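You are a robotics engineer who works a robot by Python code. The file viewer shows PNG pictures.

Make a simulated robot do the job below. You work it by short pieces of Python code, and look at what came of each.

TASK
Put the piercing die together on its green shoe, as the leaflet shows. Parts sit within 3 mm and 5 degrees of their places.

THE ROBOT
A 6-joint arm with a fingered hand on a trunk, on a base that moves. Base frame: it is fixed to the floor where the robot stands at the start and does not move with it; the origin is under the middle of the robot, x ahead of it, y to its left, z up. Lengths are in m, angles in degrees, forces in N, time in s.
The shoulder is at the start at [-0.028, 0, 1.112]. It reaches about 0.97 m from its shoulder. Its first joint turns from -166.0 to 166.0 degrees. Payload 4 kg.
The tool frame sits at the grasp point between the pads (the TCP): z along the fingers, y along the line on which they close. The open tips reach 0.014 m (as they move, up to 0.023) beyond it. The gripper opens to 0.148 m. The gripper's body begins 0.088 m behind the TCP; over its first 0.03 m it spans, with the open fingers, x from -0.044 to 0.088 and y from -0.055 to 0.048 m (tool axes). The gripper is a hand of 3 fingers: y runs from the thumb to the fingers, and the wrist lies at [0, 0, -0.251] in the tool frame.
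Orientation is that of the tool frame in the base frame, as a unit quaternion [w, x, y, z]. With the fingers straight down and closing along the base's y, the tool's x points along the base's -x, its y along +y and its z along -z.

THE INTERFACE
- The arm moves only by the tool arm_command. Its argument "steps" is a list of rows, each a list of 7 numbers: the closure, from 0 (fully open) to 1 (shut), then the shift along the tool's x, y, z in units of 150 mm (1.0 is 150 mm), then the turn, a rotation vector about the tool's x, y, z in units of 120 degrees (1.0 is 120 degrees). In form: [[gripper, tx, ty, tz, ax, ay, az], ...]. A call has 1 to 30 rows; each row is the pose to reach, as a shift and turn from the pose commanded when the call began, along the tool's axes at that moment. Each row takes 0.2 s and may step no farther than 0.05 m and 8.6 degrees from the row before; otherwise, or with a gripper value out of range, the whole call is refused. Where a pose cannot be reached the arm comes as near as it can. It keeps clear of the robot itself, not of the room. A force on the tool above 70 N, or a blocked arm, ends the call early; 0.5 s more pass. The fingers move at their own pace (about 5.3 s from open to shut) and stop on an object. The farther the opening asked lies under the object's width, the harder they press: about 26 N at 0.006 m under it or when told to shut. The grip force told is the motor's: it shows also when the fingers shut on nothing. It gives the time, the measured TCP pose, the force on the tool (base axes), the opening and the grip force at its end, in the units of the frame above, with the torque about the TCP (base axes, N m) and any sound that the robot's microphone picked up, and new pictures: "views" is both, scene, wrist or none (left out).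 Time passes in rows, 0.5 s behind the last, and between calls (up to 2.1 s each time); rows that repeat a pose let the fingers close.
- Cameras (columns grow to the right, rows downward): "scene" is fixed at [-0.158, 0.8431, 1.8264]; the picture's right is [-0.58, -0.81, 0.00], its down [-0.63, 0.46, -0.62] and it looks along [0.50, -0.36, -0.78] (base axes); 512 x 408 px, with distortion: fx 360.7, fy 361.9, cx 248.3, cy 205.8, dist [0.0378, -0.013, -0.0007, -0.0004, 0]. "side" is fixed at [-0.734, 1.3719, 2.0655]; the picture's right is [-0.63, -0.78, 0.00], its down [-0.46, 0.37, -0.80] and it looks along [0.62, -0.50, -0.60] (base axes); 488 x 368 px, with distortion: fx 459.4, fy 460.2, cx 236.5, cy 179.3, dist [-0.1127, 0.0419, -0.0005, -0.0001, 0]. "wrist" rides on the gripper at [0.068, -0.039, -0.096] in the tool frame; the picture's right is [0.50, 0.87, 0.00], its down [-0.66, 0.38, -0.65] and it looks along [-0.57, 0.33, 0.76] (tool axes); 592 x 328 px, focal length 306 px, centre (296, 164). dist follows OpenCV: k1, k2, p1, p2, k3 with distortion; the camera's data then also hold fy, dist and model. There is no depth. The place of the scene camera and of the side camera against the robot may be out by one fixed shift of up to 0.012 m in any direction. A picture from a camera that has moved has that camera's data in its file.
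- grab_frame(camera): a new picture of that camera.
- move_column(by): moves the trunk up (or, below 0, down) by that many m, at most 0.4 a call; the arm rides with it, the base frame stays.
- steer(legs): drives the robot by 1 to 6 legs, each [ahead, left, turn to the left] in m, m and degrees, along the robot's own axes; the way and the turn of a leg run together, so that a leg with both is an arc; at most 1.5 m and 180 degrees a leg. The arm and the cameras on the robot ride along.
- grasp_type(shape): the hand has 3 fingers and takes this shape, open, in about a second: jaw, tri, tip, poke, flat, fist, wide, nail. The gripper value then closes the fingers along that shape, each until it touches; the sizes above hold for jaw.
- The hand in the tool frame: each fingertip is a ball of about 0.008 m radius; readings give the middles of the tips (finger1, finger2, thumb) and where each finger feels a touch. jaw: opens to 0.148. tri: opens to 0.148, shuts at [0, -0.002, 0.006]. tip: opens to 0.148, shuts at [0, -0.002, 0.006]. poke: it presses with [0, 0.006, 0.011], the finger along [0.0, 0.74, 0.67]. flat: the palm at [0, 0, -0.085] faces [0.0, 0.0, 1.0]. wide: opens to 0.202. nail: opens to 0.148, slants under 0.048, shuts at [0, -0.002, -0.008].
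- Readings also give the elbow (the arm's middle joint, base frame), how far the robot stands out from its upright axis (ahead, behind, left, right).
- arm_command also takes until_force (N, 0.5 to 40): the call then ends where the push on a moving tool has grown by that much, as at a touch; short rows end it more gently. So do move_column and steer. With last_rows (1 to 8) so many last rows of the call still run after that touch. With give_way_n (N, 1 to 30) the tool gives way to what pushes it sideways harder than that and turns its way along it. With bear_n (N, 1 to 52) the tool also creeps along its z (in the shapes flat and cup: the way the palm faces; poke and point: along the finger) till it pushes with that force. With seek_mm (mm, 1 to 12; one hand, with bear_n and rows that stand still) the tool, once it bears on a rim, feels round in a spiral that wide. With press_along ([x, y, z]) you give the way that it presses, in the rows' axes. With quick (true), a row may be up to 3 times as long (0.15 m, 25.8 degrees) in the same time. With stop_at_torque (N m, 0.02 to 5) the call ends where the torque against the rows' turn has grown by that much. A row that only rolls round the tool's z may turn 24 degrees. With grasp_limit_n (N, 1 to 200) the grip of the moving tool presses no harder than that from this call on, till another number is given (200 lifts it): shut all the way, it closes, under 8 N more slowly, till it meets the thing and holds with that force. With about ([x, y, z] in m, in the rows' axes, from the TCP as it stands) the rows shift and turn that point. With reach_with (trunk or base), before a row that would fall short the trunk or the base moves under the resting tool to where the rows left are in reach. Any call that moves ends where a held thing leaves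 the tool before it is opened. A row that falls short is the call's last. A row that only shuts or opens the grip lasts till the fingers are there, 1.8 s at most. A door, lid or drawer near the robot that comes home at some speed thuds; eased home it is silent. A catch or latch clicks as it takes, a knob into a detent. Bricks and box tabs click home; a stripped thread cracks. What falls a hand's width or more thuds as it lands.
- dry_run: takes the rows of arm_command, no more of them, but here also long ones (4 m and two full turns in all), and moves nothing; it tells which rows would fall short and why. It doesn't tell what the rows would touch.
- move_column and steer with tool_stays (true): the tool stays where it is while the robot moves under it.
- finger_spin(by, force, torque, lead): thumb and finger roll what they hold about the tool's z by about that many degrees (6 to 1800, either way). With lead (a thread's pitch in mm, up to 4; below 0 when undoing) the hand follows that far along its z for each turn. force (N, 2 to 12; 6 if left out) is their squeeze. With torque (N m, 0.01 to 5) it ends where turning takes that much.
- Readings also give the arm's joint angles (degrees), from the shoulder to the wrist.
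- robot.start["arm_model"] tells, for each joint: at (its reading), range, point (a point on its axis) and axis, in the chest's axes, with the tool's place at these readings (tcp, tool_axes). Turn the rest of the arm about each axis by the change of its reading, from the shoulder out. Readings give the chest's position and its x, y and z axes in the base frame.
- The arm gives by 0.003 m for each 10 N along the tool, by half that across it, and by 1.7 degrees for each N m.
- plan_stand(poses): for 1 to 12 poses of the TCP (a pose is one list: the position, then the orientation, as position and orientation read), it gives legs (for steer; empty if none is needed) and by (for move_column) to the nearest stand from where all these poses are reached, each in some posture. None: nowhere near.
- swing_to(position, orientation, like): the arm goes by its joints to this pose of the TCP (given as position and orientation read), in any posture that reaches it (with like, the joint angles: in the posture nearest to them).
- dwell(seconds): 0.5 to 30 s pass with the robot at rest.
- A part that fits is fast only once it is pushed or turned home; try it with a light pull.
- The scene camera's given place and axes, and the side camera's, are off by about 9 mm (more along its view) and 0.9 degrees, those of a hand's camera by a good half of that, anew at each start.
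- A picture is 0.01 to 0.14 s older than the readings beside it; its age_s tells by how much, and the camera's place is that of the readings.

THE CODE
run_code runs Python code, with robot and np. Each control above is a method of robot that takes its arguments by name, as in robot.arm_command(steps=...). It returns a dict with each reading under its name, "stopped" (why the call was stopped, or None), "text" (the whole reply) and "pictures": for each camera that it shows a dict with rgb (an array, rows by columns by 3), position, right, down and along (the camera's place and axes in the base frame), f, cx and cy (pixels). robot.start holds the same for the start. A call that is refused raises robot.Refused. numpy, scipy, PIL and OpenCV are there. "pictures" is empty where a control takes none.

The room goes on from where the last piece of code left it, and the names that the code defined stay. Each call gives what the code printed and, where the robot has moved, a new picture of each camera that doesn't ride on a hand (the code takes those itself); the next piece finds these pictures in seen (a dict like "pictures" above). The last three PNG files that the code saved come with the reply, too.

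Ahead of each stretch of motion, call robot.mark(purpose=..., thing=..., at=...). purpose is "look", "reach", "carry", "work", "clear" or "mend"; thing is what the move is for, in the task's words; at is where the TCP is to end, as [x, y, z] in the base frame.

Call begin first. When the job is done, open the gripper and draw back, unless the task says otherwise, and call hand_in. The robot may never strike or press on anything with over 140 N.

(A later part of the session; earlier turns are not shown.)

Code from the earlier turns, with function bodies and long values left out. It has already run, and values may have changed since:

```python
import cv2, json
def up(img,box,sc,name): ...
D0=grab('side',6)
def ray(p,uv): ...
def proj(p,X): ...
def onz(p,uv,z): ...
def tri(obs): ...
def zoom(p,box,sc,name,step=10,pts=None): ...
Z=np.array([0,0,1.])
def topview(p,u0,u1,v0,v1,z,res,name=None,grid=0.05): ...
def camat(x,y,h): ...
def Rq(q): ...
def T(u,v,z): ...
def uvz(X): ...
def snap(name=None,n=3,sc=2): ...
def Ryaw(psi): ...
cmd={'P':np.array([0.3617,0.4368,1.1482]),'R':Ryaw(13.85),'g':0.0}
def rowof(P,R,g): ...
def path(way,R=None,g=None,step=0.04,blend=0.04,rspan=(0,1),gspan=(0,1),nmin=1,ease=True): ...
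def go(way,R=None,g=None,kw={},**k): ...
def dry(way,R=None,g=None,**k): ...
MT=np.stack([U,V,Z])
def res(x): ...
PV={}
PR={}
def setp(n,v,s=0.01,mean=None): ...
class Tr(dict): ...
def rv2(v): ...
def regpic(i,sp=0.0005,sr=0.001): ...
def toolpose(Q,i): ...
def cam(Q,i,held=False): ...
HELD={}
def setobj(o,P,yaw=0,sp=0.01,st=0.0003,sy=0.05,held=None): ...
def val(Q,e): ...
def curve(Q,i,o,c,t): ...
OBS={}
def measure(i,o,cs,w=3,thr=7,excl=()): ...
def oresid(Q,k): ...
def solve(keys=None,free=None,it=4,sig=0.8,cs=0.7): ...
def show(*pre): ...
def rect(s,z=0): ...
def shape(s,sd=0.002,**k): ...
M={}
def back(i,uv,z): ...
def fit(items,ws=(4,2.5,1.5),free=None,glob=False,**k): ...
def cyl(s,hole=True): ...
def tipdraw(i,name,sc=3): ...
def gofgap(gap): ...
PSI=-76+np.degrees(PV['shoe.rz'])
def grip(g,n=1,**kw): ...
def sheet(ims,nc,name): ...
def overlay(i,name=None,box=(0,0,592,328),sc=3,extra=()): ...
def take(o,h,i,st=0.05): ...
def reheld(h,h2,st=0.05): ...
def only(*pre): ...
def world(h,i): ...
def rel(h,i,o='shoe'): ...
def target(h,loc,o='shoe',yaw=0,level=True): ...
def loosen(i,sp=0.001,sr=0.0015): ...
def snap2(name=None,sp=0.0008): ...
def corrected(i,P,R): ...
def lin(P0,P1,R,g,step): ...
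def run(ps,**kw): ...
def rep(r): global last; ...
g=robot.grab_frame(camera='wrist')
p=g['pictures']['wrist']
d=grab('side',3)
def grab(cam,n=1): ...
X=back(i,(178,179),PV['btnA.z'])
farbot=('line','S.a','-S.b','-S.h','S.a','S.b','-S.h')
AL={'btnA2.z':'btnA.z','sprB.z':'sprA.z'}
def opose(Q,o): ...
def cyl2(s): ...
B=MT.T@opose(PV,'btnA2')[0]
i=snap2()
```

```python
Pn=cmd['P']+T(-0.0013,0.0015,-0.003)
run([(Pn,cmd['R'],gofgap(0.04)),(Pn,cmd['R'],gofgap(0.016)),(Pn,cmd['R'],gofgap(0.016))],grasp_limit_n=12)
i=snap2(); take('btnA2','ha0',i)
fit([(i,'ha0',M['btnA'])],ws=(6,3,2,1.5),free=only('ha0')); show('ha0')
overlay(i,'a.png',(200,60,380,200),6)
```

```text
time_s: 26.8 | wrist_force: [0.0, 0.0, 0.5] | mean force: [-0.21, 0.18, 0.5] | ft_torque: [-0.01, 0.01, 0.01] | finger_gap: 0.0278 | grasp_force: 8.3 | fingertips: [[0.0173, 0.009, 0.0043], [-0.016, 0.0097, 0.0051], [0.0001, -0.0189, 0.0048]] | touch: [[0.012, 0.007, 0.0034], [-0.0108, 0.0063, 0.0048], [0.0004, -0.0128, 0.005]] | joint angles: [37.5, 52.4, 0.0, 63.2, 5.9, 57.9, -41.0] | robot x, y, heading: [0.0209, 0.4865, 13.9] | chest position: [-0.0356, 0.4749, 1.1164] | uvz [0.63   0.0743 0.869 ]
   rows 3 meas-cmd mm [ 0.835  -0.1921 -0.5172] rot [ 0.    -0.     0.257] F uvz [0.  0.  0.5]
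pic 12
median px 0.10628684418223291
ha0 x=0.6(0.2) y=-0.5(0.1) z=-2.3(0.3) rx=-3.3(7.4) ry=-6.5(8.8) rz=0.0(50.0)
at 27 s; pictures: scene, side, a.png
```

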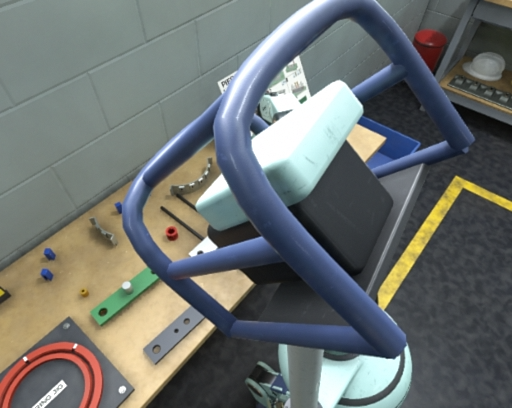

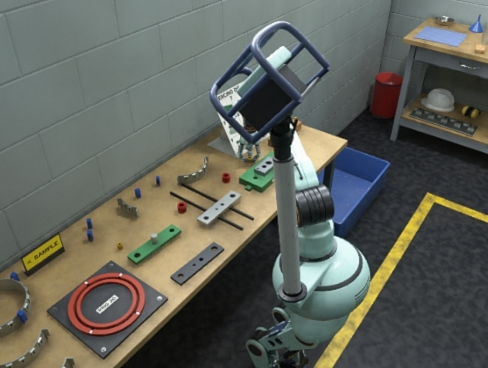

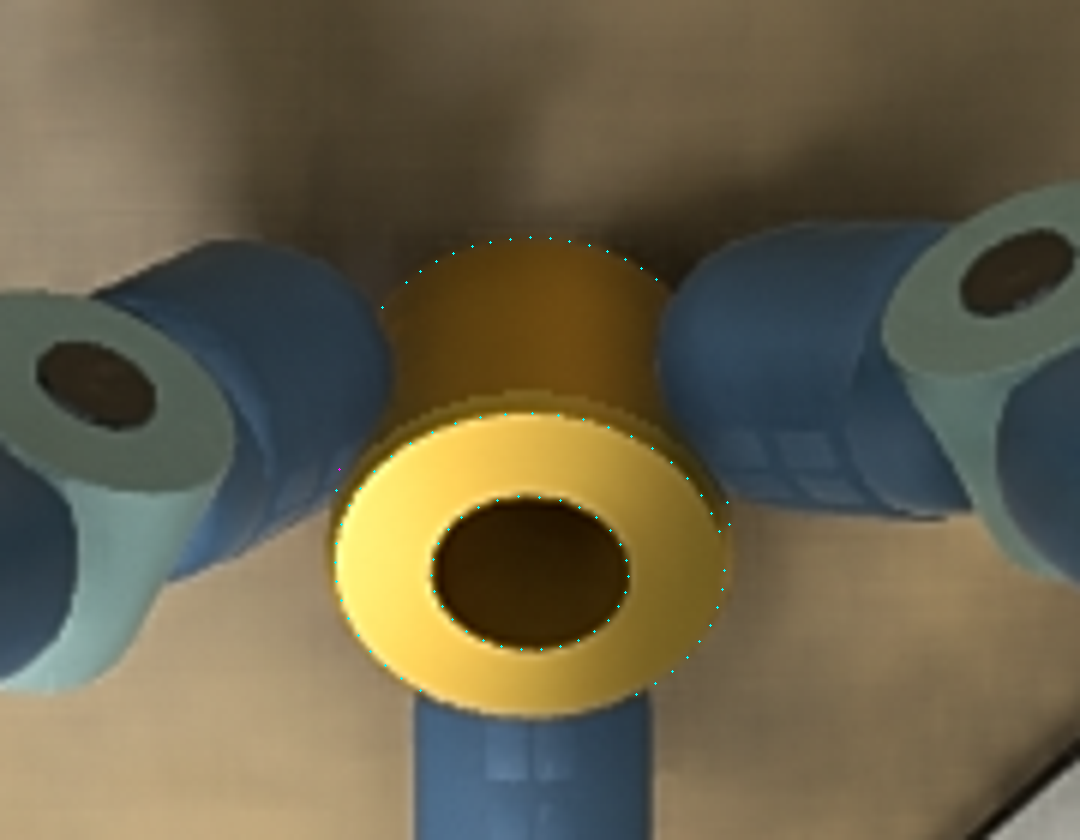

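```python
Ps,Rs=opose(PV,'shoe'); setobj('blk2',Ps+[0,0,0.022],np.degrees(PV['shoe.rz'])+0.2)
def upright(h,loc,o,R):
    Ps,Rs=opose(PV,o); return MT.T@(Ps+Rs@np.array(loc))-R@opose(PV,h)[0]
P=upright('ha0',[0,PV['P.v1'],PV['A.h']],'blk2',cmd['R'])-T(0.001,0,0)
robot.mark(purpose='carry',thing='large die button',at=list(P-0.005*Z))
go([cmd['P']+0.08*Z,P+0.035*Z,P+0.009*Z],step=0.035,blend=0.035)
i=snap2(); reheld('ha0','ha1')
fit([(i,'ha1',M['btnA'])],ws=(4,2,1.5),free=only('ha1'))
fit([(i,'blk2',rect('B')+M['blk'][5:]),(i,'shoe',M['shoe'][:4])],ws=(5,3,2,1.5),glob=True,excl=[(250,95,330,185)])
show('ha1','blk2',f'c{i}'); rel('ha1',i,'blk2'); print(PV['P.v1'])
overlay(i,'a.png',extra=[('blk2',M['blk'][4:5])])
```

```text
time_s: 28.9 | wrist_force: [0.1, -0.1, -0.8] | ft_torque: [0.0, -0.02, -0.02] | finger_gap: 0.0273 | grasp_force: 11.7 | fingertips: [[0.0172, 0.0083, 0.0049], [-0.016, 0.0097, 0.0051], [0.0001, -0.0183, 0.0033]] | touch: [[0.0121, 0.0066, 0.0041], [-0.0103, 0.007, 0.0048], [0.0001, -0.0128, 0.0042]] | joint angles: [43.9, 33.2, 0.0, 91.7, 7.5, 49.4, -49.2] | robot x, y, heading: [0.0209, 0.4865, 13.9] | chest position: [-0.0357, 0.4749, 1.1164] | uvz [0.5137 0.0918 0.9293]
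   rows 8 meas-cmd mm [ 0.442  -1.6967 -0.7826] rot [ 0.    -0.     0.257] F uvz [ 0.0728 -0.1212 -0.8   ]
pic 13
median px 0.13741304886078357
median px 0.13079168853514495
ha1 x=0.6(0.7) y=-0.1(0.6) z=-2.2(2.2) rx=-1.7(8.4) ry=24.9(9.6) rz=0.1(50.0)
blk2 x=513.0(0.5) y=110.3(0.6) z=902.8(2.2) rx=0.0(0.3) ry=-0.0(0.3) rz=9.5(2.9)
c13 x=0.5(0.4) rx=0.5(1.2) y=0.7(0.5) ry=-0.2(1.2) z=0.3(0.4) rz=-0.3(1.1)
ha1 rel blk2 mm [  1.129  -16.641   29.9806] deg [-0.2931  1.0206 -0.5915]
-0.016021660399742576
at 29 s; pictures: scene, side, a.png
```

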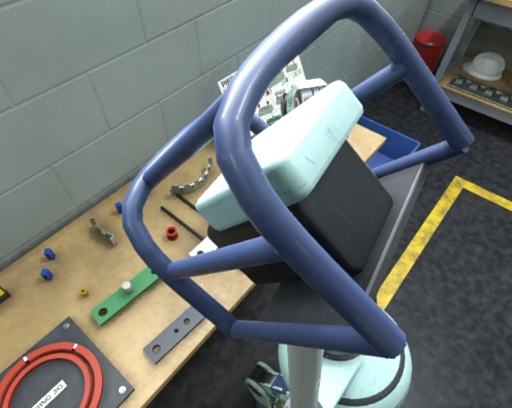

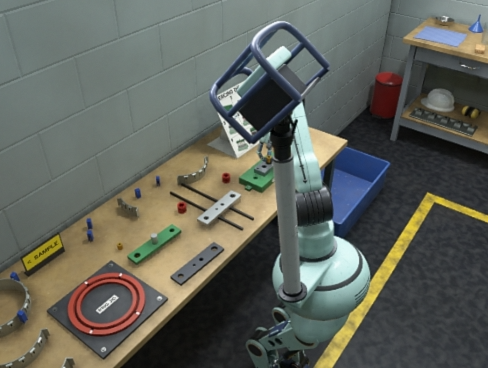

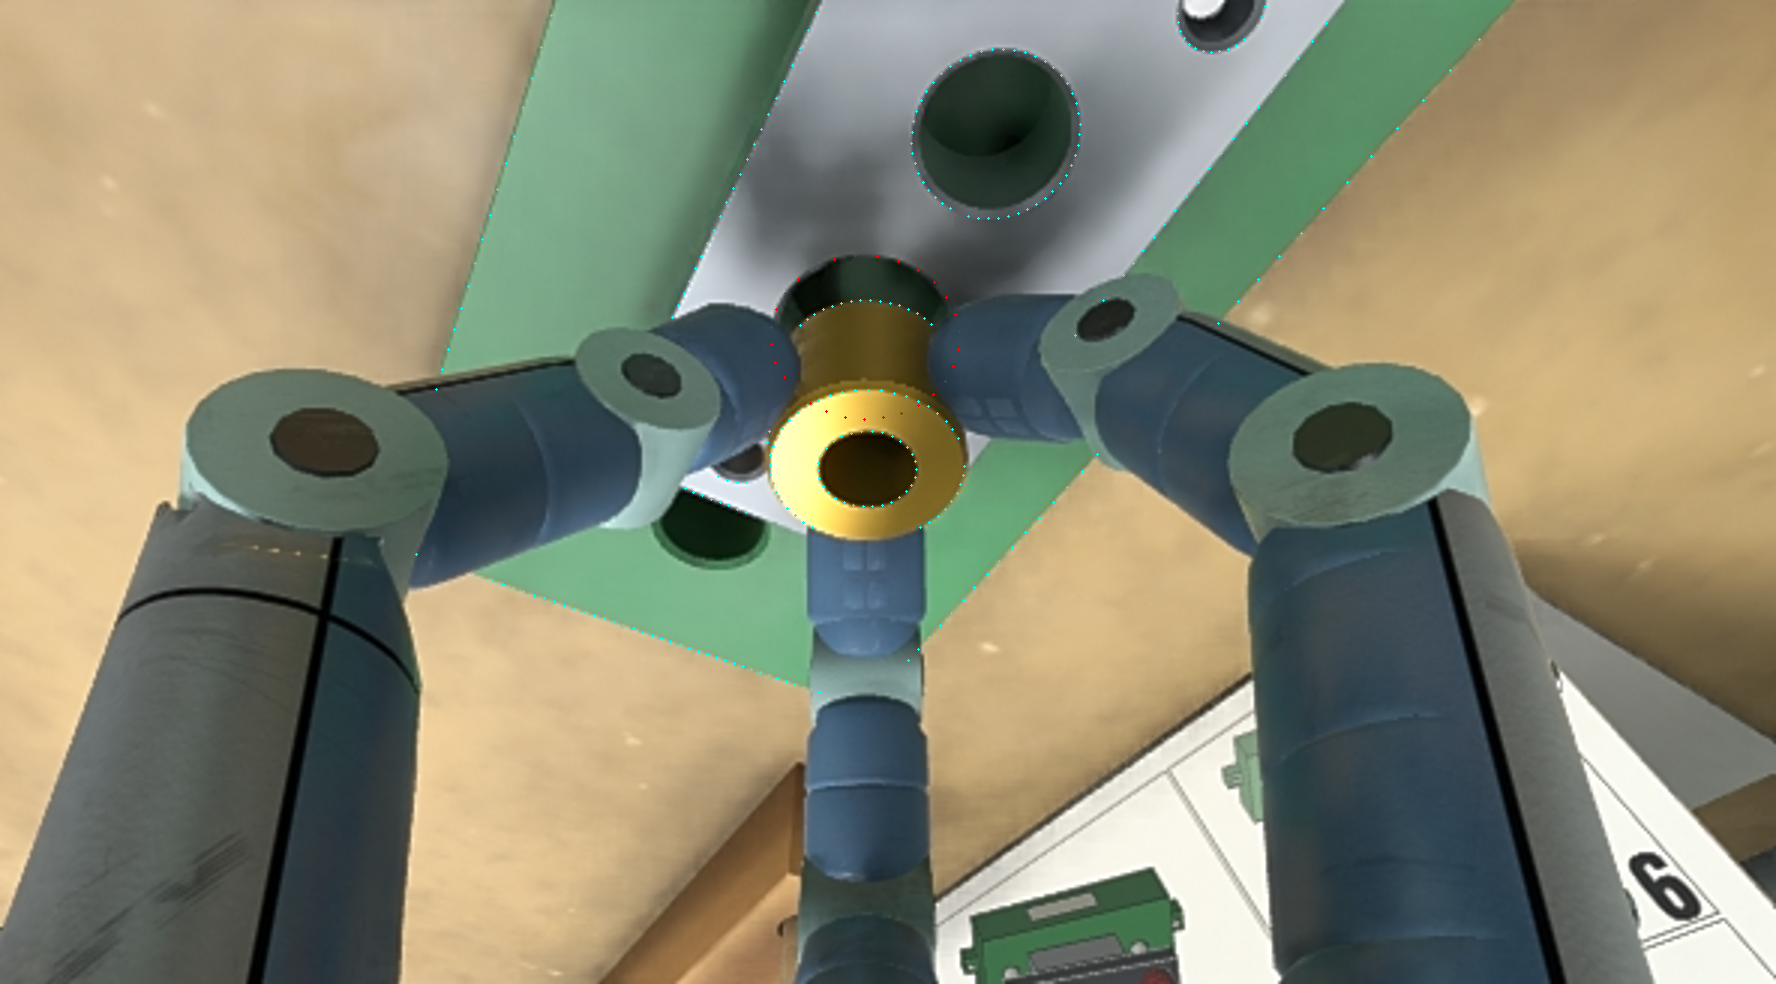

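```python
def footerr(h,i,foot,o,loc):
    P,R=world(h,i); Ps,Rs=opose(PV,o); d=Ps+Rs@np.array(loc)-(P+R@np.array(foot)); print('to go mm',d*1000); return MT.T@d
P=cmd['P']+footerr('ha1',13,[0,0,-PV['A.h']],'blk2',[0,PV['P.v1'],0])
run([(P+0.004*Z,cmd['R'],cmd['g'])]+lin(P+0.004*Z,P-0.007*Z,cmd['R'],cmd['g'],0.0028),until_force=5)
i=snap2(); reheld('ha1','ha2')
fit([(i,'ha2',[M['btnA'][0],M['btnA'][4]])],ws=(4,2,1.5),free=only('ha2'))
fit([(i,'blk2',rect('B')+M['blk'][5:]),(i,'shoe',M['shoe'][:4])],ws=(5,3,2,1.5),free=only(f'c{i}'),excl=[(250,95,330,185)])
show('ha2',f'c{i}'); rel('ha2',i,'blk2')
overlay(i,'a.png')
```

```text
to go mm [-0.7613  0.7176 -8.9861]
time_s: 30.6 | wrist_force: [-0.3, 0.8, 0.3] | ft_torque: [0.0, 0.02, -0.02] | finger_gap: 0.0274 | grasp_force: 11.7 | fingertips: [[0.0161, 0.0095, 0.0051], [-0.0166, 0.0095, 0.004], [0.0001, -0.0183, 0.0033]] | touch: [[0.012, 0.0065, 0.0048], [-0.0114, 0.0073, 0.0054], [0.0005, -0.0139, 0.0051]] | joint angles: [43.7, 34.1, 0.0, 92.3, 7.7, 47.8, -49.3] | robot x, y, heading: [0.0209, 0.4865, 13.9] | chest position: [-0.0357, 0.4749, 1.1164] | stopped in row 5: the force on the tool changed by as much as was asked; the commanded pose now lies on the row's line, as far along as the tool got | uvz [0.5135 0.0945 0.9182]
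   rows 5 meas-cmd mm [1.0561 0.302  0.    ] rot [ 0.    -0.     0.257] F uvz [-0.0976  0.8488  0.3   ]
pic 14
median px 0.14749257823000356
median px 0.12115310604708818
ha2 x=1.0(0.4) y=-0.6(0.2) z=-2.8(0.6) rx=9.0(15.3) ry=-8.2(14.3) rz=-0.1(50.0)
c14 x=-0.4(0.1) rx=0.3(0.8) y=0.1(0.1) ry=0.1(1.0) z=-0.4(0.1) rz=0.5(0.8)
ha2 rel blk2 mm [ -0.1672 -15.1179  17.966 ] deg [ 0.2379  0.5703 -0.6047]
at 31 s; pictures: scene, side, a.png
```

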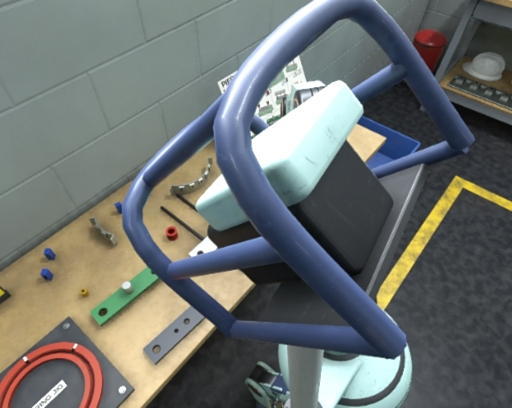

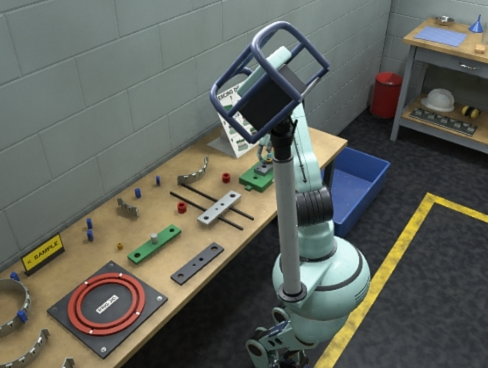

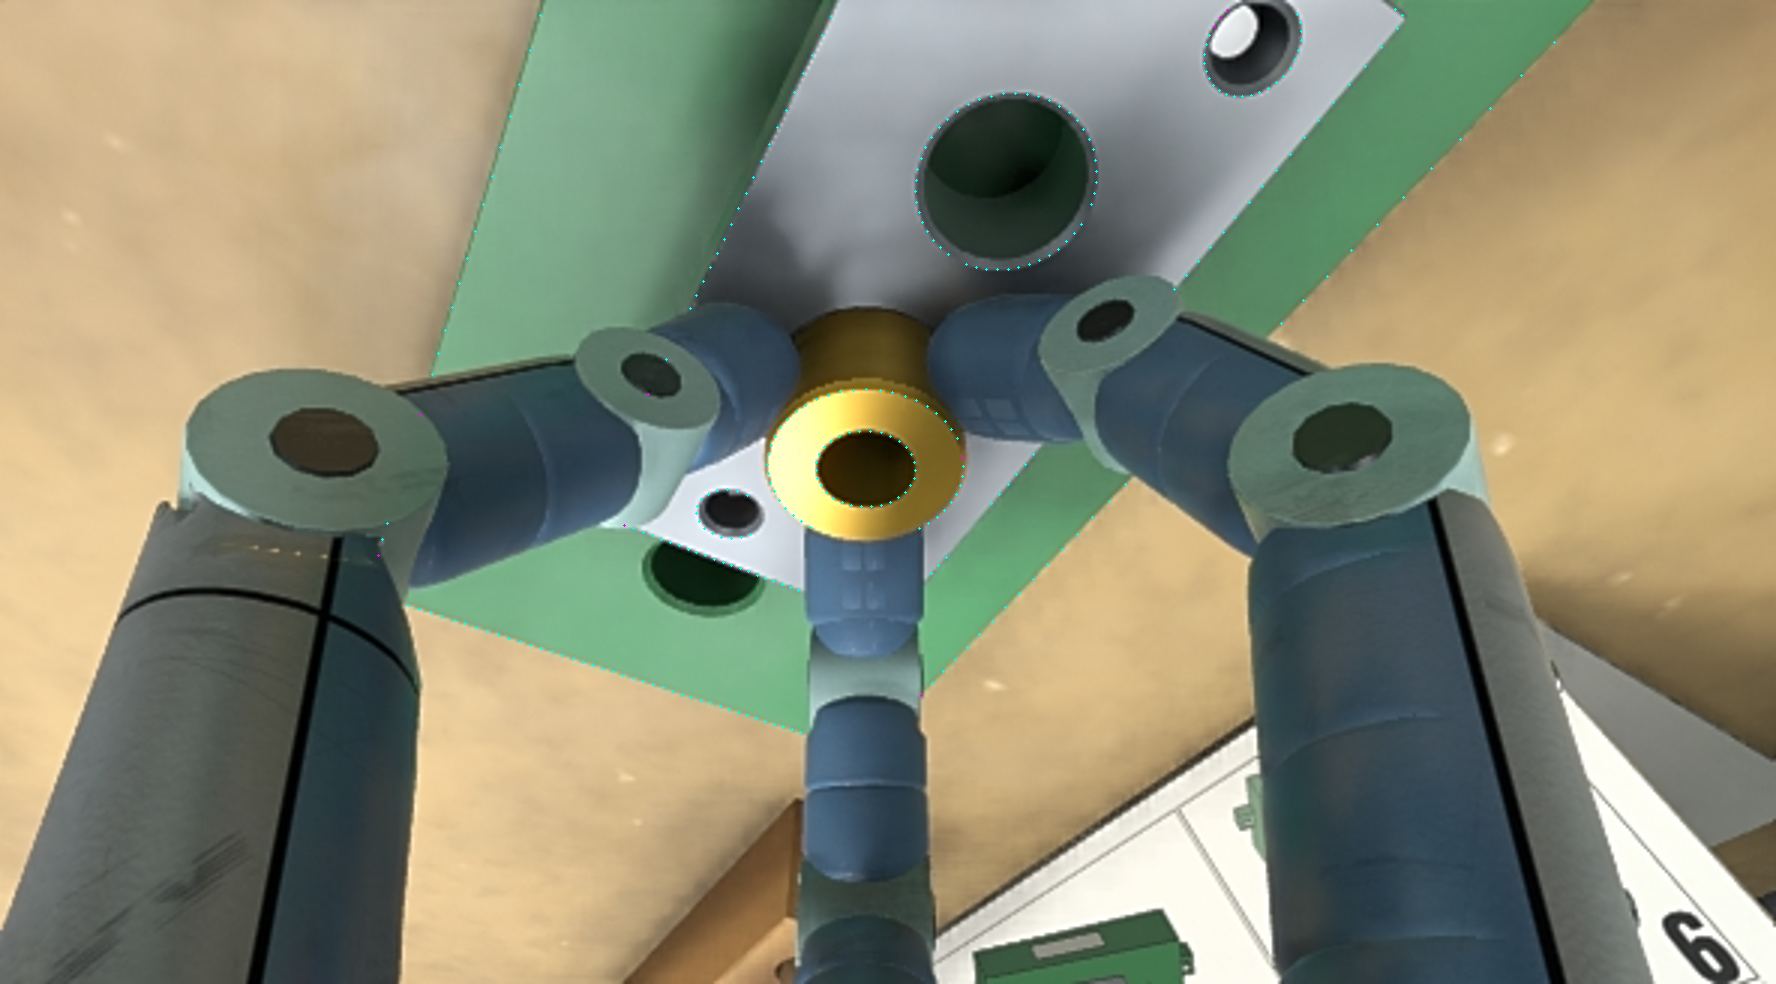

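```python
P=cmd['P']+T(0,-0.0004,-0.004)
run(lin(cmd['P'],P,cmd['R'],cmd['g'],0.0015))
i=snap2(); reheld('ha1','ha3')
fit([(i,'ha3',[M['btnA'][0],M['btnA'][4]])],ws=(4,2,1.5),free=only('ha3'))
fit([(i,'blk2',rect('B')+M['blk'][5:]),(i,'shoe',M['shoe'][:4])],ws=(5,3,2,1.5),free=only(f'c{i}'),excl=[(250,95,330,185)])
show('ha3',f'c{i}'); rel('ha3',i,'blk2')
overlay(i,'a.png',(180,40,400,220),5)
```

```text
time_s: 31.4 | wrist_force: [-0.4, 0.5, 9.7] | ft_torque: [0.03, 0.07, 0.01] | finger_gap: 0.0276 | grasp_force: 12.3 | fingertips: [[0.0156, 0.0093, 0.0051], [-0.0166, 0.0095, 0.004], [0.0001, -0.0183, 0.0033]] | touch: [[0.0118, 0.0081, 0.0064], [-0.0124, 0.0063, 0.0049], [0.0, -0.0148, 0.0078]] | joint angles: [43.7, 34.2, 0.0, 92.3, 7.7, 47.7, -49.3] | robot x, y, heading: [0.0209, 0.4865, 13.9] | chest position: [-0.0354, 0.4761, 1.1171] | uvz [0.5135 0.0945 0.918 ]
   rows 3 meas-cmd mm [1.0561 0.702  3.8   ] rot [ 0.    -0.     0.257] F uvz [-0.2672  0.5819  9.7   ]
pic 15
median px 0.12517698711987985
median px 0.12349813150982608
ha3 x=0.9(0.4) y=-0.5(0.2) z=-2.8(0.6) rx=9.1(15.4) ry=-6.8(14.1) rz=-0.0(50.0)
c15 x=-0.4(0.1) rx=0.0(0.8) y=0.2(0.0) ry=-0.0(1.0) z=-0.3(0.1) rz=0.6(0.8)
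ha3 rel blk2 mm [ -0.1365 -15.1601  17.7721] deg [ 0.1989  0.6244 -0.5911]
at 31 s; pictures: scene, side, a.png
```

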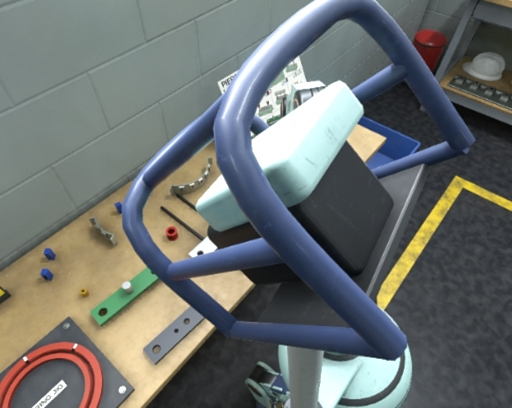

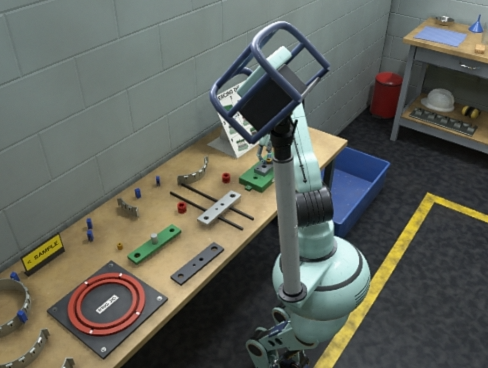

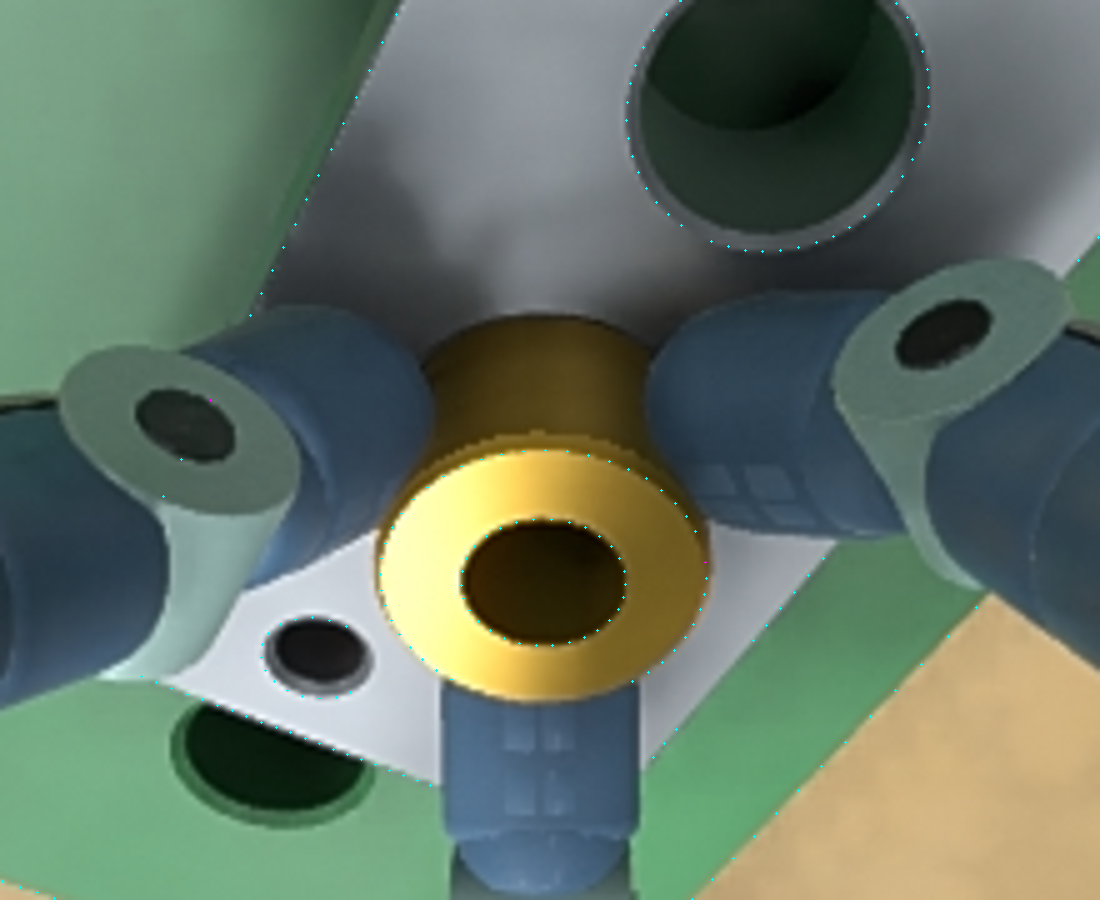

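```python
robot.mark(purpose='clear',thing='large die button',at=list(cmd['P']+0.004*Z))
P=cmd['P']+0.004*Z
run([(P,cmd['R'],cmd['g']),(P,cmd['R'],gofgap(0.038))])
i=snap2('a.png')
```

```text
time_s: 32.5 | wrist_force: [-1.5, 0.2, 0.8] | ft_torque: [0.03, -0.01, -0.04] | finger_gap: 0.0355 | grasp_force: 0.0 | fingertips: [[0.0193, 0.0107, 0.0053], [-0.0199, 0.0116, 0.0051], [0.0004, -0.0224, 0.0058]] | joint angles: [43.7, 34.1, 0.0, 92.4, 7.7, 47.8, -49.3] | robot x, y, heading: [0.0209, 0.4865, 13.9] | chest position: [-0.0349, 0.4758, 1.117] | uvz [0.5135 0.0945 0.9183]
   rows 2 meas-cmd mm [1.0561 0.702  0.1   ] rot [ 0.    -0.     0.257] F uvz [-1.4071  0.5569  0.8   ]
pic 16
at 33 s; pictures: scene, side, a.png
```

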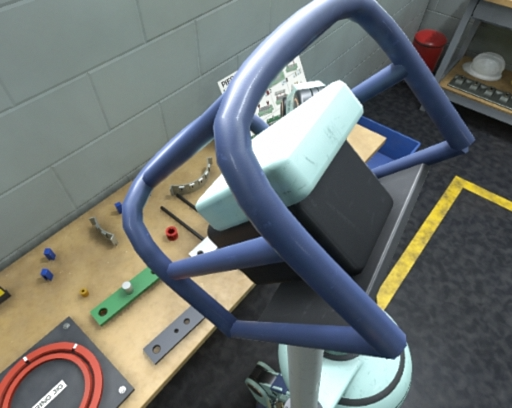

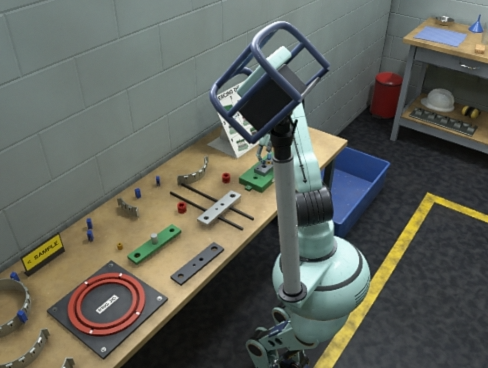

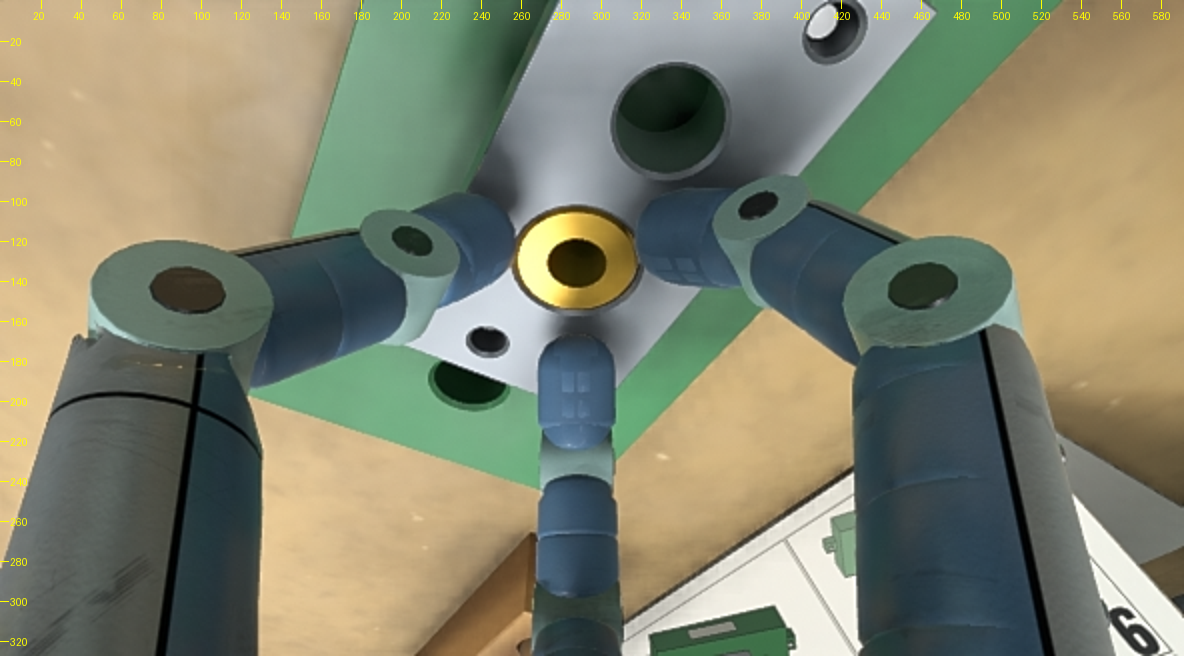

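```python
X=back(2,(442.5,234),PV['btnA.z']); print(X)
setobj('btnB',X); AL['btnB.z']='btnA.z'; shape('C',r=9.7,rt=9.1,ri=4,h=21); M['btnB']=[tuple('-A.h' if e=='-C.h' else e for e in c) for c in cyl2('C')]
fit([(2,'btnB',M['btnB'][:4])],ws=(2,1.5),free=only('btnB')); show('btnB')
B=MT.T@opose(PV,'btnB')[0]
robot.mark(purpose='reach',thing='small die button',at=list(B))
go([cmd['P']+0.06*Z,B+0.105*Z,B+0.035*Z],g=gofgap(0.042),step=0.048,blend=0.05)
i=snap2()
overlay(i,'a.png',extra=[('btnB',M['btnB'])])
```

```text
[0.6838 0.8085 0.8704]
median px 0.13553585924188494
btnB x=686.3(0.6) y=813.3(0.9) z=870.4(0.0) rx=0.0(0.3) ry=-0.0(0.3) rz=0.0(50.0)
time_s: 37.7 | wrist_force: [0.6, 0.8, -1.1] | ft_torque: [0.01, 0.0, 0.01] | finger_gap: 0.0403 | grasp_force: 0.0 | fingertips: [[0.0245, 0.014, 0.0058], [-0.0244, 0.0141, 0.0059], [0.0003, -0.0279, 0.0059]] | joint angles: [-31.5, 52.7, 0.0, 55.6, -4.8, 64.9, 32.6] | robot x, y, heading: [0.0209, 0.4865, 13.9] | chest position: [-0.0358, 0.475, 1.1169] | uvz [0.6865 0.8142 0.9049]
   rows 24 meas-cmd mm [ 0.2014  0.9202 -0.5424] rot [-0.0708  0.0901  0.257 ] F uvz [ 0.7757  0.6311 -1.1   ]
pic 17
at 38 s; pictures: scene, side, a.png
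```

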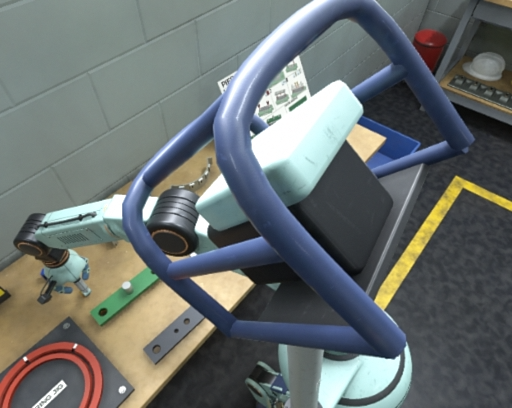

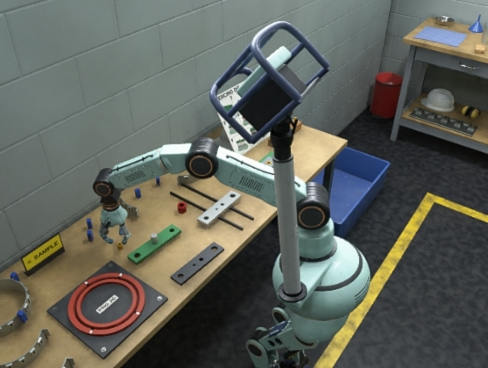

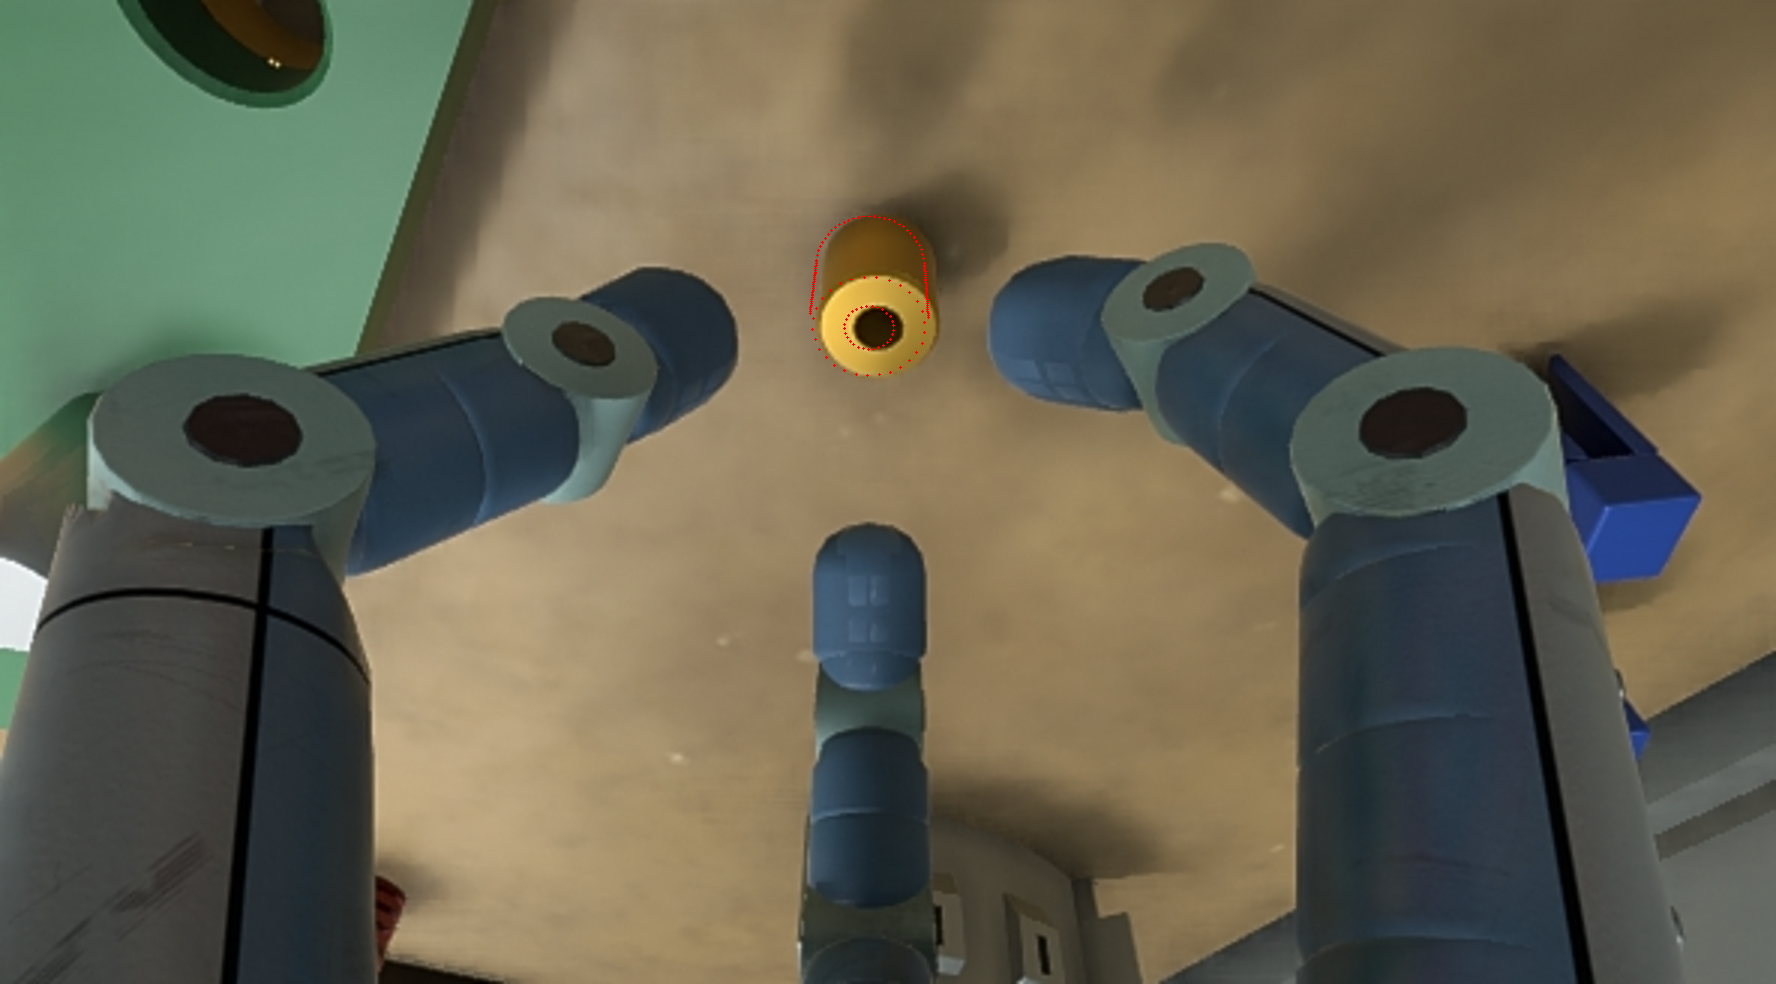

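```python
fit([(17,'btnB',M['btnB'])],ws=(5,3,1.5),glob=True); show('btnB','C','c17')
def togo(o,i,off=(0,0,0)):
    Po,Ro=opose(PV,o); d=Po+Ro@np.array(off)-toolpose(PV,i)[0]; print('to go mm',d*1000); return MT.T@d
P=cmd['P']+togo('btnB',17,(0,0,-0.0003))
ps=path([P],g=gofgap(0.032),step=0.015,gspan=(0.3,1))+[(P,cmd['R'],gofgap(0.009))]*2
run(ps,grasp_limit_n=12)
i=snap2(); take('btnB','hc0',i)
fit([(i,'hc0',M['btnB'])],ws=(6,3,2,1.5),free=only('hc0')); show('hc0')
overlay(i,'a.png',(200,60,380,200),6)
```

```text
median px 0.12892197679124848
btnB x=687.1(0.9) y=814.2(0.9) z=870.4(0.0) rx=0.0(0.3) ry=-0.0(0.3) rz=0.0(50.0)
C r=9.9(0.1) rt=9.3(0.1) ri=4.0(0.1) h=21.0(0.0)
c17 x=-0.3(0.7) rx=-0.1(1.3) y=-0.1(0.7) ry=0.1(1.3) z=-0.2(0.7) rz=0.0(1.3)
to go mm [  0.9808   1.0571 -34.7832]
time_s: 40.0 | wrist_force: [0.1, -0.9, 0.9] | mean force: [-0.44, 0.15, -0.38] | ft_torque: [0.0, 0.03, -0.01] | finger_gap: 0.0206 | grasp_force: 12.0 | fingertips: [[0.0119, 0.007, 0.0047], [-0.0136, 0.0078, 0.005], [0.0, -0.0148, 0.0045]] | touch: [[0.008, 0.0052, 0.0042], [-0.0082, 0.005, 0.0029], [0.0002, -0.0102, 0.0048]] | joint angles: [-31.3, 55.6, 0.0, 55.6, -4.9, 61.8, 32.7] | robot x, y, heading: [0.0209, 0.4865, 13.9] | chest position: [-0.0359, 0.4749, 1.1169] | uvz [0.6881 0.815  0.8695]
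   rows 6 meas-cmd mm [ 0.8693  0.6888 -1.1593] rot [ 0.    -0.     0.257] F uvz [-0.1207 -0.8975  0.9   ]
pic 18
median px 0.08934320889522182
hc0 x=-1.1(0.4) y=-0.7(0.2) z=-2.7(0.5) rx=43.3(10.4) ry=-0.6(13.3) rz=-0.0(50.0)
at 40 s; pictures: scene, side, a.png
```

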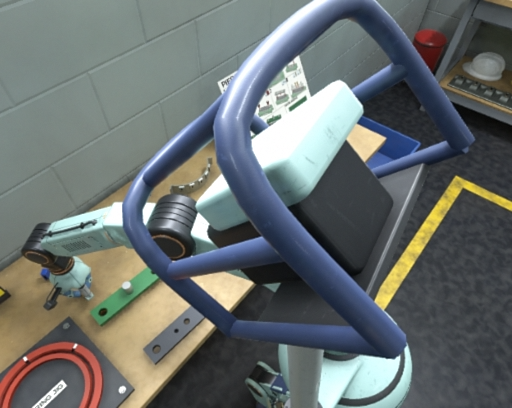

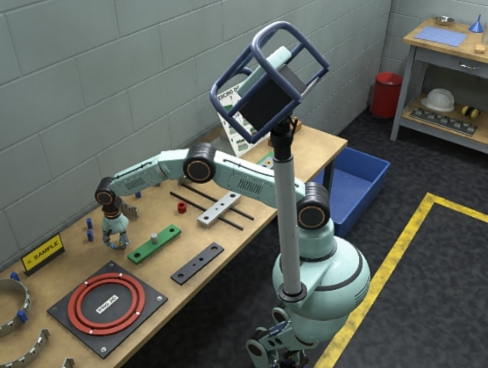

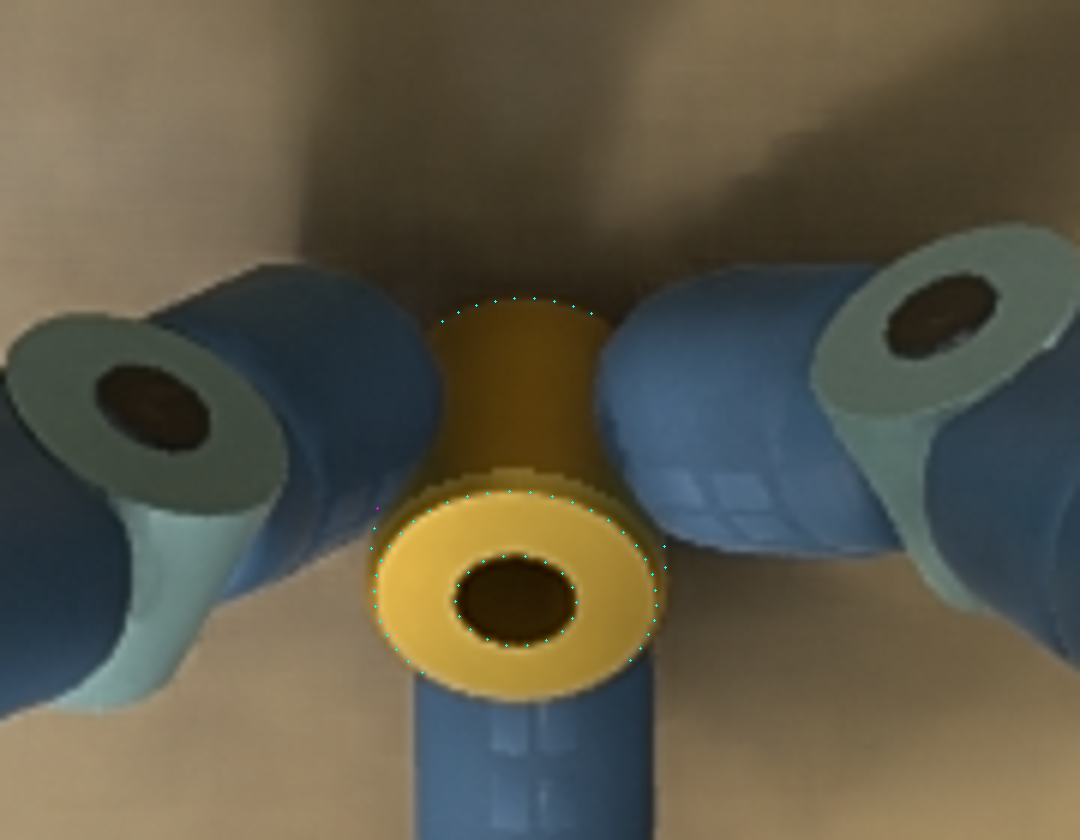

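```python
def plumb(h,R,frac=1):
    """tool rotation nearest R that stands held frame h upright"""
    a=R@opose(PV,h)[1][:,2]; return rv2(np.cross(a,Z)*frac)@R
def stand(h,foot,loc,o,R):
    Ps,Rs=opose(PV,o); Po,Ro=opose(PV,h); return MT.T@(Ps+Rs@np.array(loc))-R@(Po+Ro@np.array(foot))
OFF=T(0.0008,0.0002,0)
R=plumb('hc0',Ryaw(PSI),0.7); P=stand('hc0',[0,0,-PV['A.h']],[0,PV['P.v2'],0],'blk2',R)-OFF
robot.mark(purpose='carry',thing='small die button',at=list(P-0.003*Z))
go([cmd['P']+0.09*Z,P+0.05*Z,P+0.008*Z],R,step=0.048,blend=0.05,rspan=(0.1,0.9))
i=snap2(); reheld('hc0','hc1')
fit([(i,'hc1',M['btnB'])],ws=(4,2,1.5),free=only('hc1'))
fit([(i,'blk2',rect('B')+M['blk'][6:]),(i,'shoe',M['shoe'])],ws=(5,3,2,1.5),glob=True,excl=[(200,95,330,215)])
show('hc1','blk2',f'c{i}'); rel('hc1',i,'blk2'); footerr('hc1',i,[0,0,-PV['A.h']],'blk2',[0,PV['P.v2'],0])
overlay(i,'a.png',extra=[('blk2',M['blk'][4:6])])
```

```text
time_s: 45.0 | wrist_force: [-0.2, -0.6, -0.8] | ft_torque: [0.0, 0.0, -0.04] | finger_gap: 0.0206 | grasp_force: 12.1 | fingertips: [[0.0139, 0.0072, 0.0047], [-0.0146, 0.0079, 0.0042], [-0.0002, -0.0162, 0.0053]] | touch: [[0.0078, 0.0053, 0.0036], [-0.0092, 0.005, 0.004], [0.0003, -0.0098, 0.0041]] | joint angles: [40.3, 29.3, 0.0, 99.1, 5.7, 44.3, -44.4] | robot x, y, heading: [0.0209, 0.4865, 13.9] | chest position: [-0.0358, 0.4748, 1.1169] | uvz [0.5147 0.1313 0.9261]
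   rows 23 meas-cmd mm [ 1.8514  0.4577 -2.9182] rot [ 0.042  -0.0801 -0.0634] F uvz [-0.3392 -0.5338 -0.8   ]
pic 19
median px 0.11894280068396564
median px 0.1293671572364441
hc1 x=-0.6(0.8) y=-1.0(0.6) z=-3.1(2.1) rx=-12.1(12.1) ry=-6.6(13.9) rz=0.0(50.0)
blk2 x=513.1(0.5) y=110.1(0.5) z=902.6(2.0) rx=0.0(0.3) ry=-0.0(0.3) rz=9.5(1.5)
c19 x=-0.3(0.3) rx=0.5(0.9) y=-0.0(0.3) ry=0.3(1.1) z=-0.2(0.3) rz=0.2(1.0)
hc1 rel blk2 mm [-0.5232 19.8111 27.935 ] deg [ 0.0816 -0.3982 -0.8421]
to go mm [ 0.3747  0.1966 -6.8519]
at 45 s; pictures: scene, side, a.png
```

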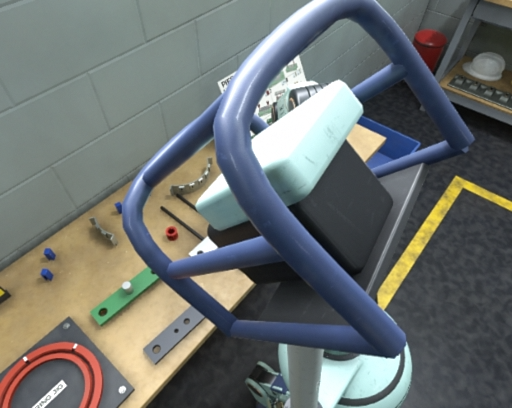

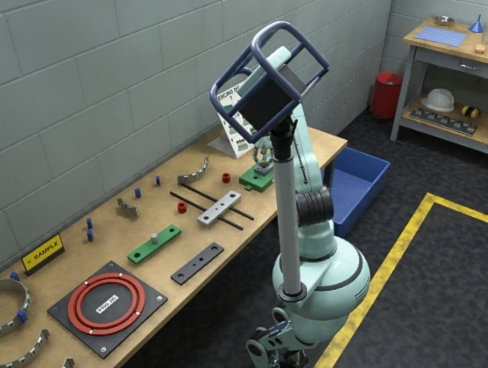

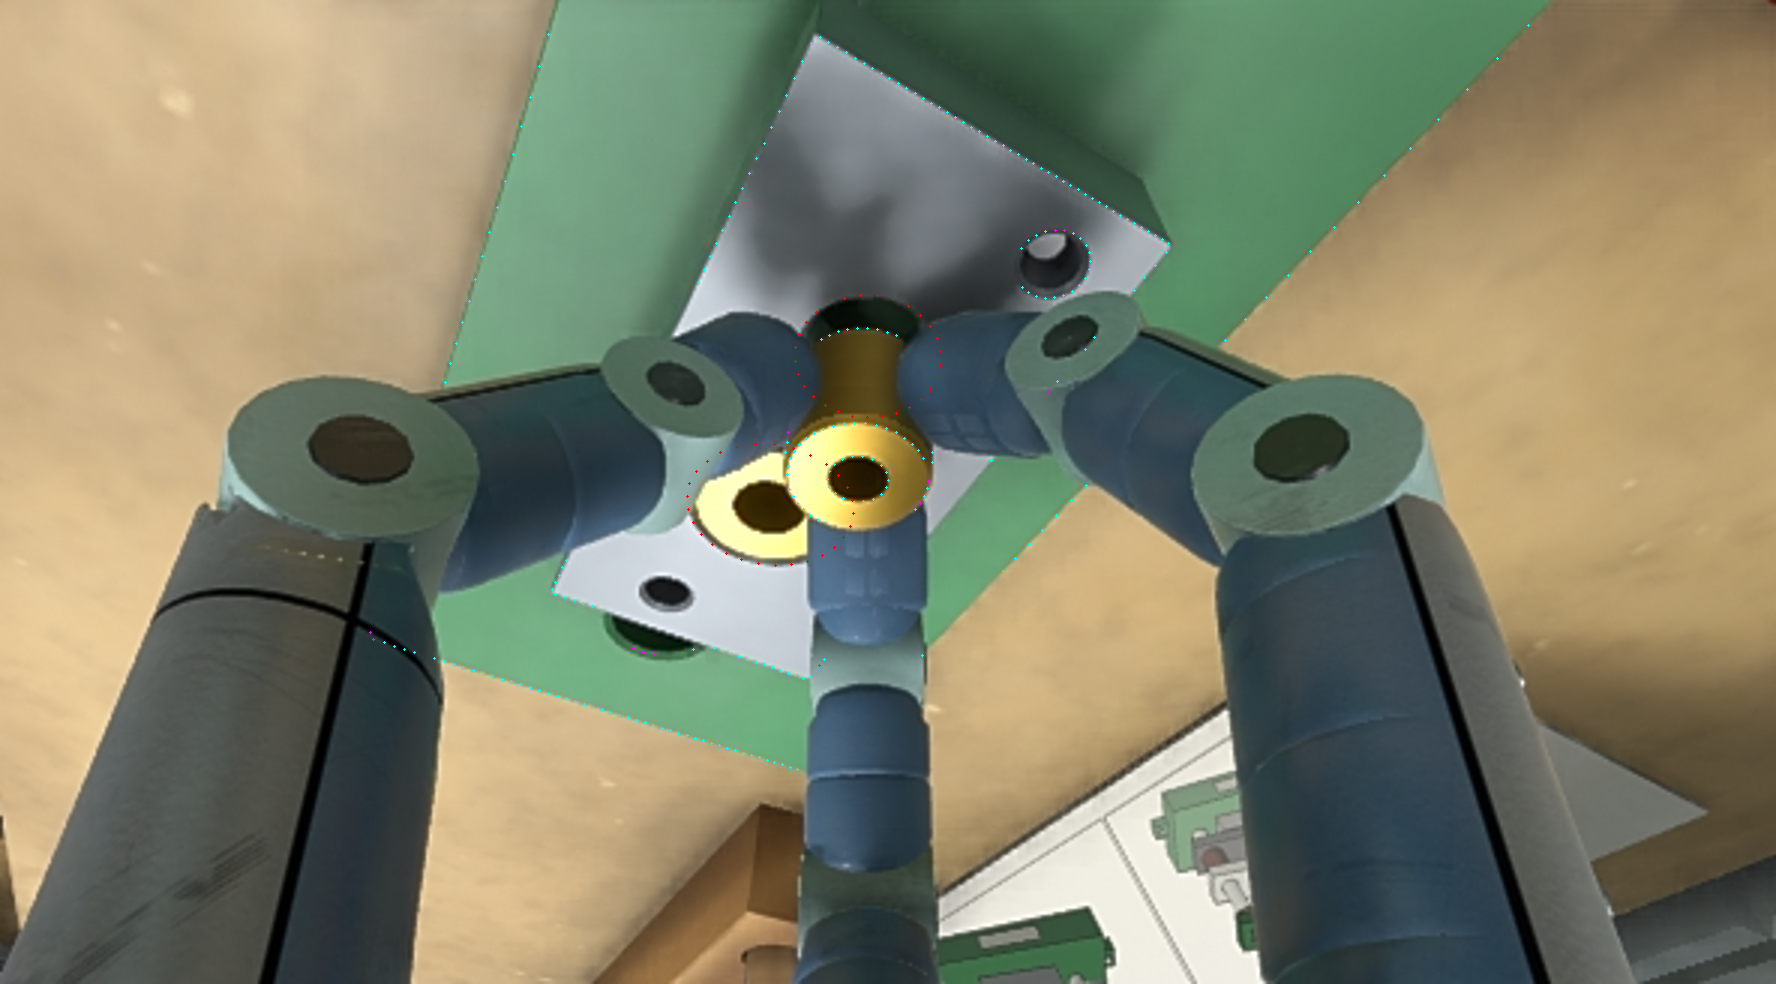

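```python
P=cmd['P']+footerr('hc1',19,[0,0,-PV['A.h']],'blk2',[0,PV['P.v2'],0])
run([(P+0.004*Z,cmd['R'],cmd['g'])]+lin(P+0.004*Z,P-0.006*Z,cmd['R'],cmd['g'],0.0026),until_force=5)
i=snap2(); reheld('hc1','hc2')
fit([(i,'hc2',[M['btnB'][0],M['btnB'][4]])],ws=(4,2,1.5),free=only('hc2'))
fit([(i,'blk2',rect('B')+M['blk'][6:]),(i,'shoe',M['shoe'][:4])],ws=(5,3,2,1.5),free=only(f'c{i}'),excl=[(200,95,330,185)])
rel('hc2',i,'blk2')
overlay(i,'a.png',(180,40,400,220),5)
```

```text
to go mm [ 0.3747  0.1966 -6.8519]
time_s: 46.8 | wrist_force: [-0.2, 0.5, 0.9] | ft_torque: [-0.01, 0.03, 0.0] | finger_gap: 0.0202 | grasp_force: 12.2 | fingertips: [[0.0129, 0.0074, 0.0057], [-0.0132, 0.0074, 0.004], [-0.0002, -0.0162, 0.0053]] | touch: [[0.0088, 0.0051, 0.005], [-0.0093, 0.0053, 0.004], [0.0003, -0.0116, 0.0059]] | joint angles: [40.1, 30.2, 0.0, 99.3, 5.8, 43.2, -44.4] | robot x, y, heading: [0.0209, 0.4865, 13.9] | chest position: [-0.0359, 0.475, 1.1169] | stopped in row 5: the force on the tool changed by as much as was asked; the commanded pose now lies on the row's line, as far along as the tool got | uvz [0.5141 0.1313 0.9184]
   rows 5 meas-cmd mm [ 0.9674  0.2851 -0.    ] rot [-0.1189 -0.0607 -0.0636] F uvz [-0.0731  0.5335  0.9   ]
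pic 20
median px 0.1231160385614585
median px 0.13350400740635943
hc2 rel blk2 mm [-0.8345 20.9406 19.223 ] deg [-0.8213 -1.5201 -0.8929]
at 47 s; pictures: scene, side, a.png
```

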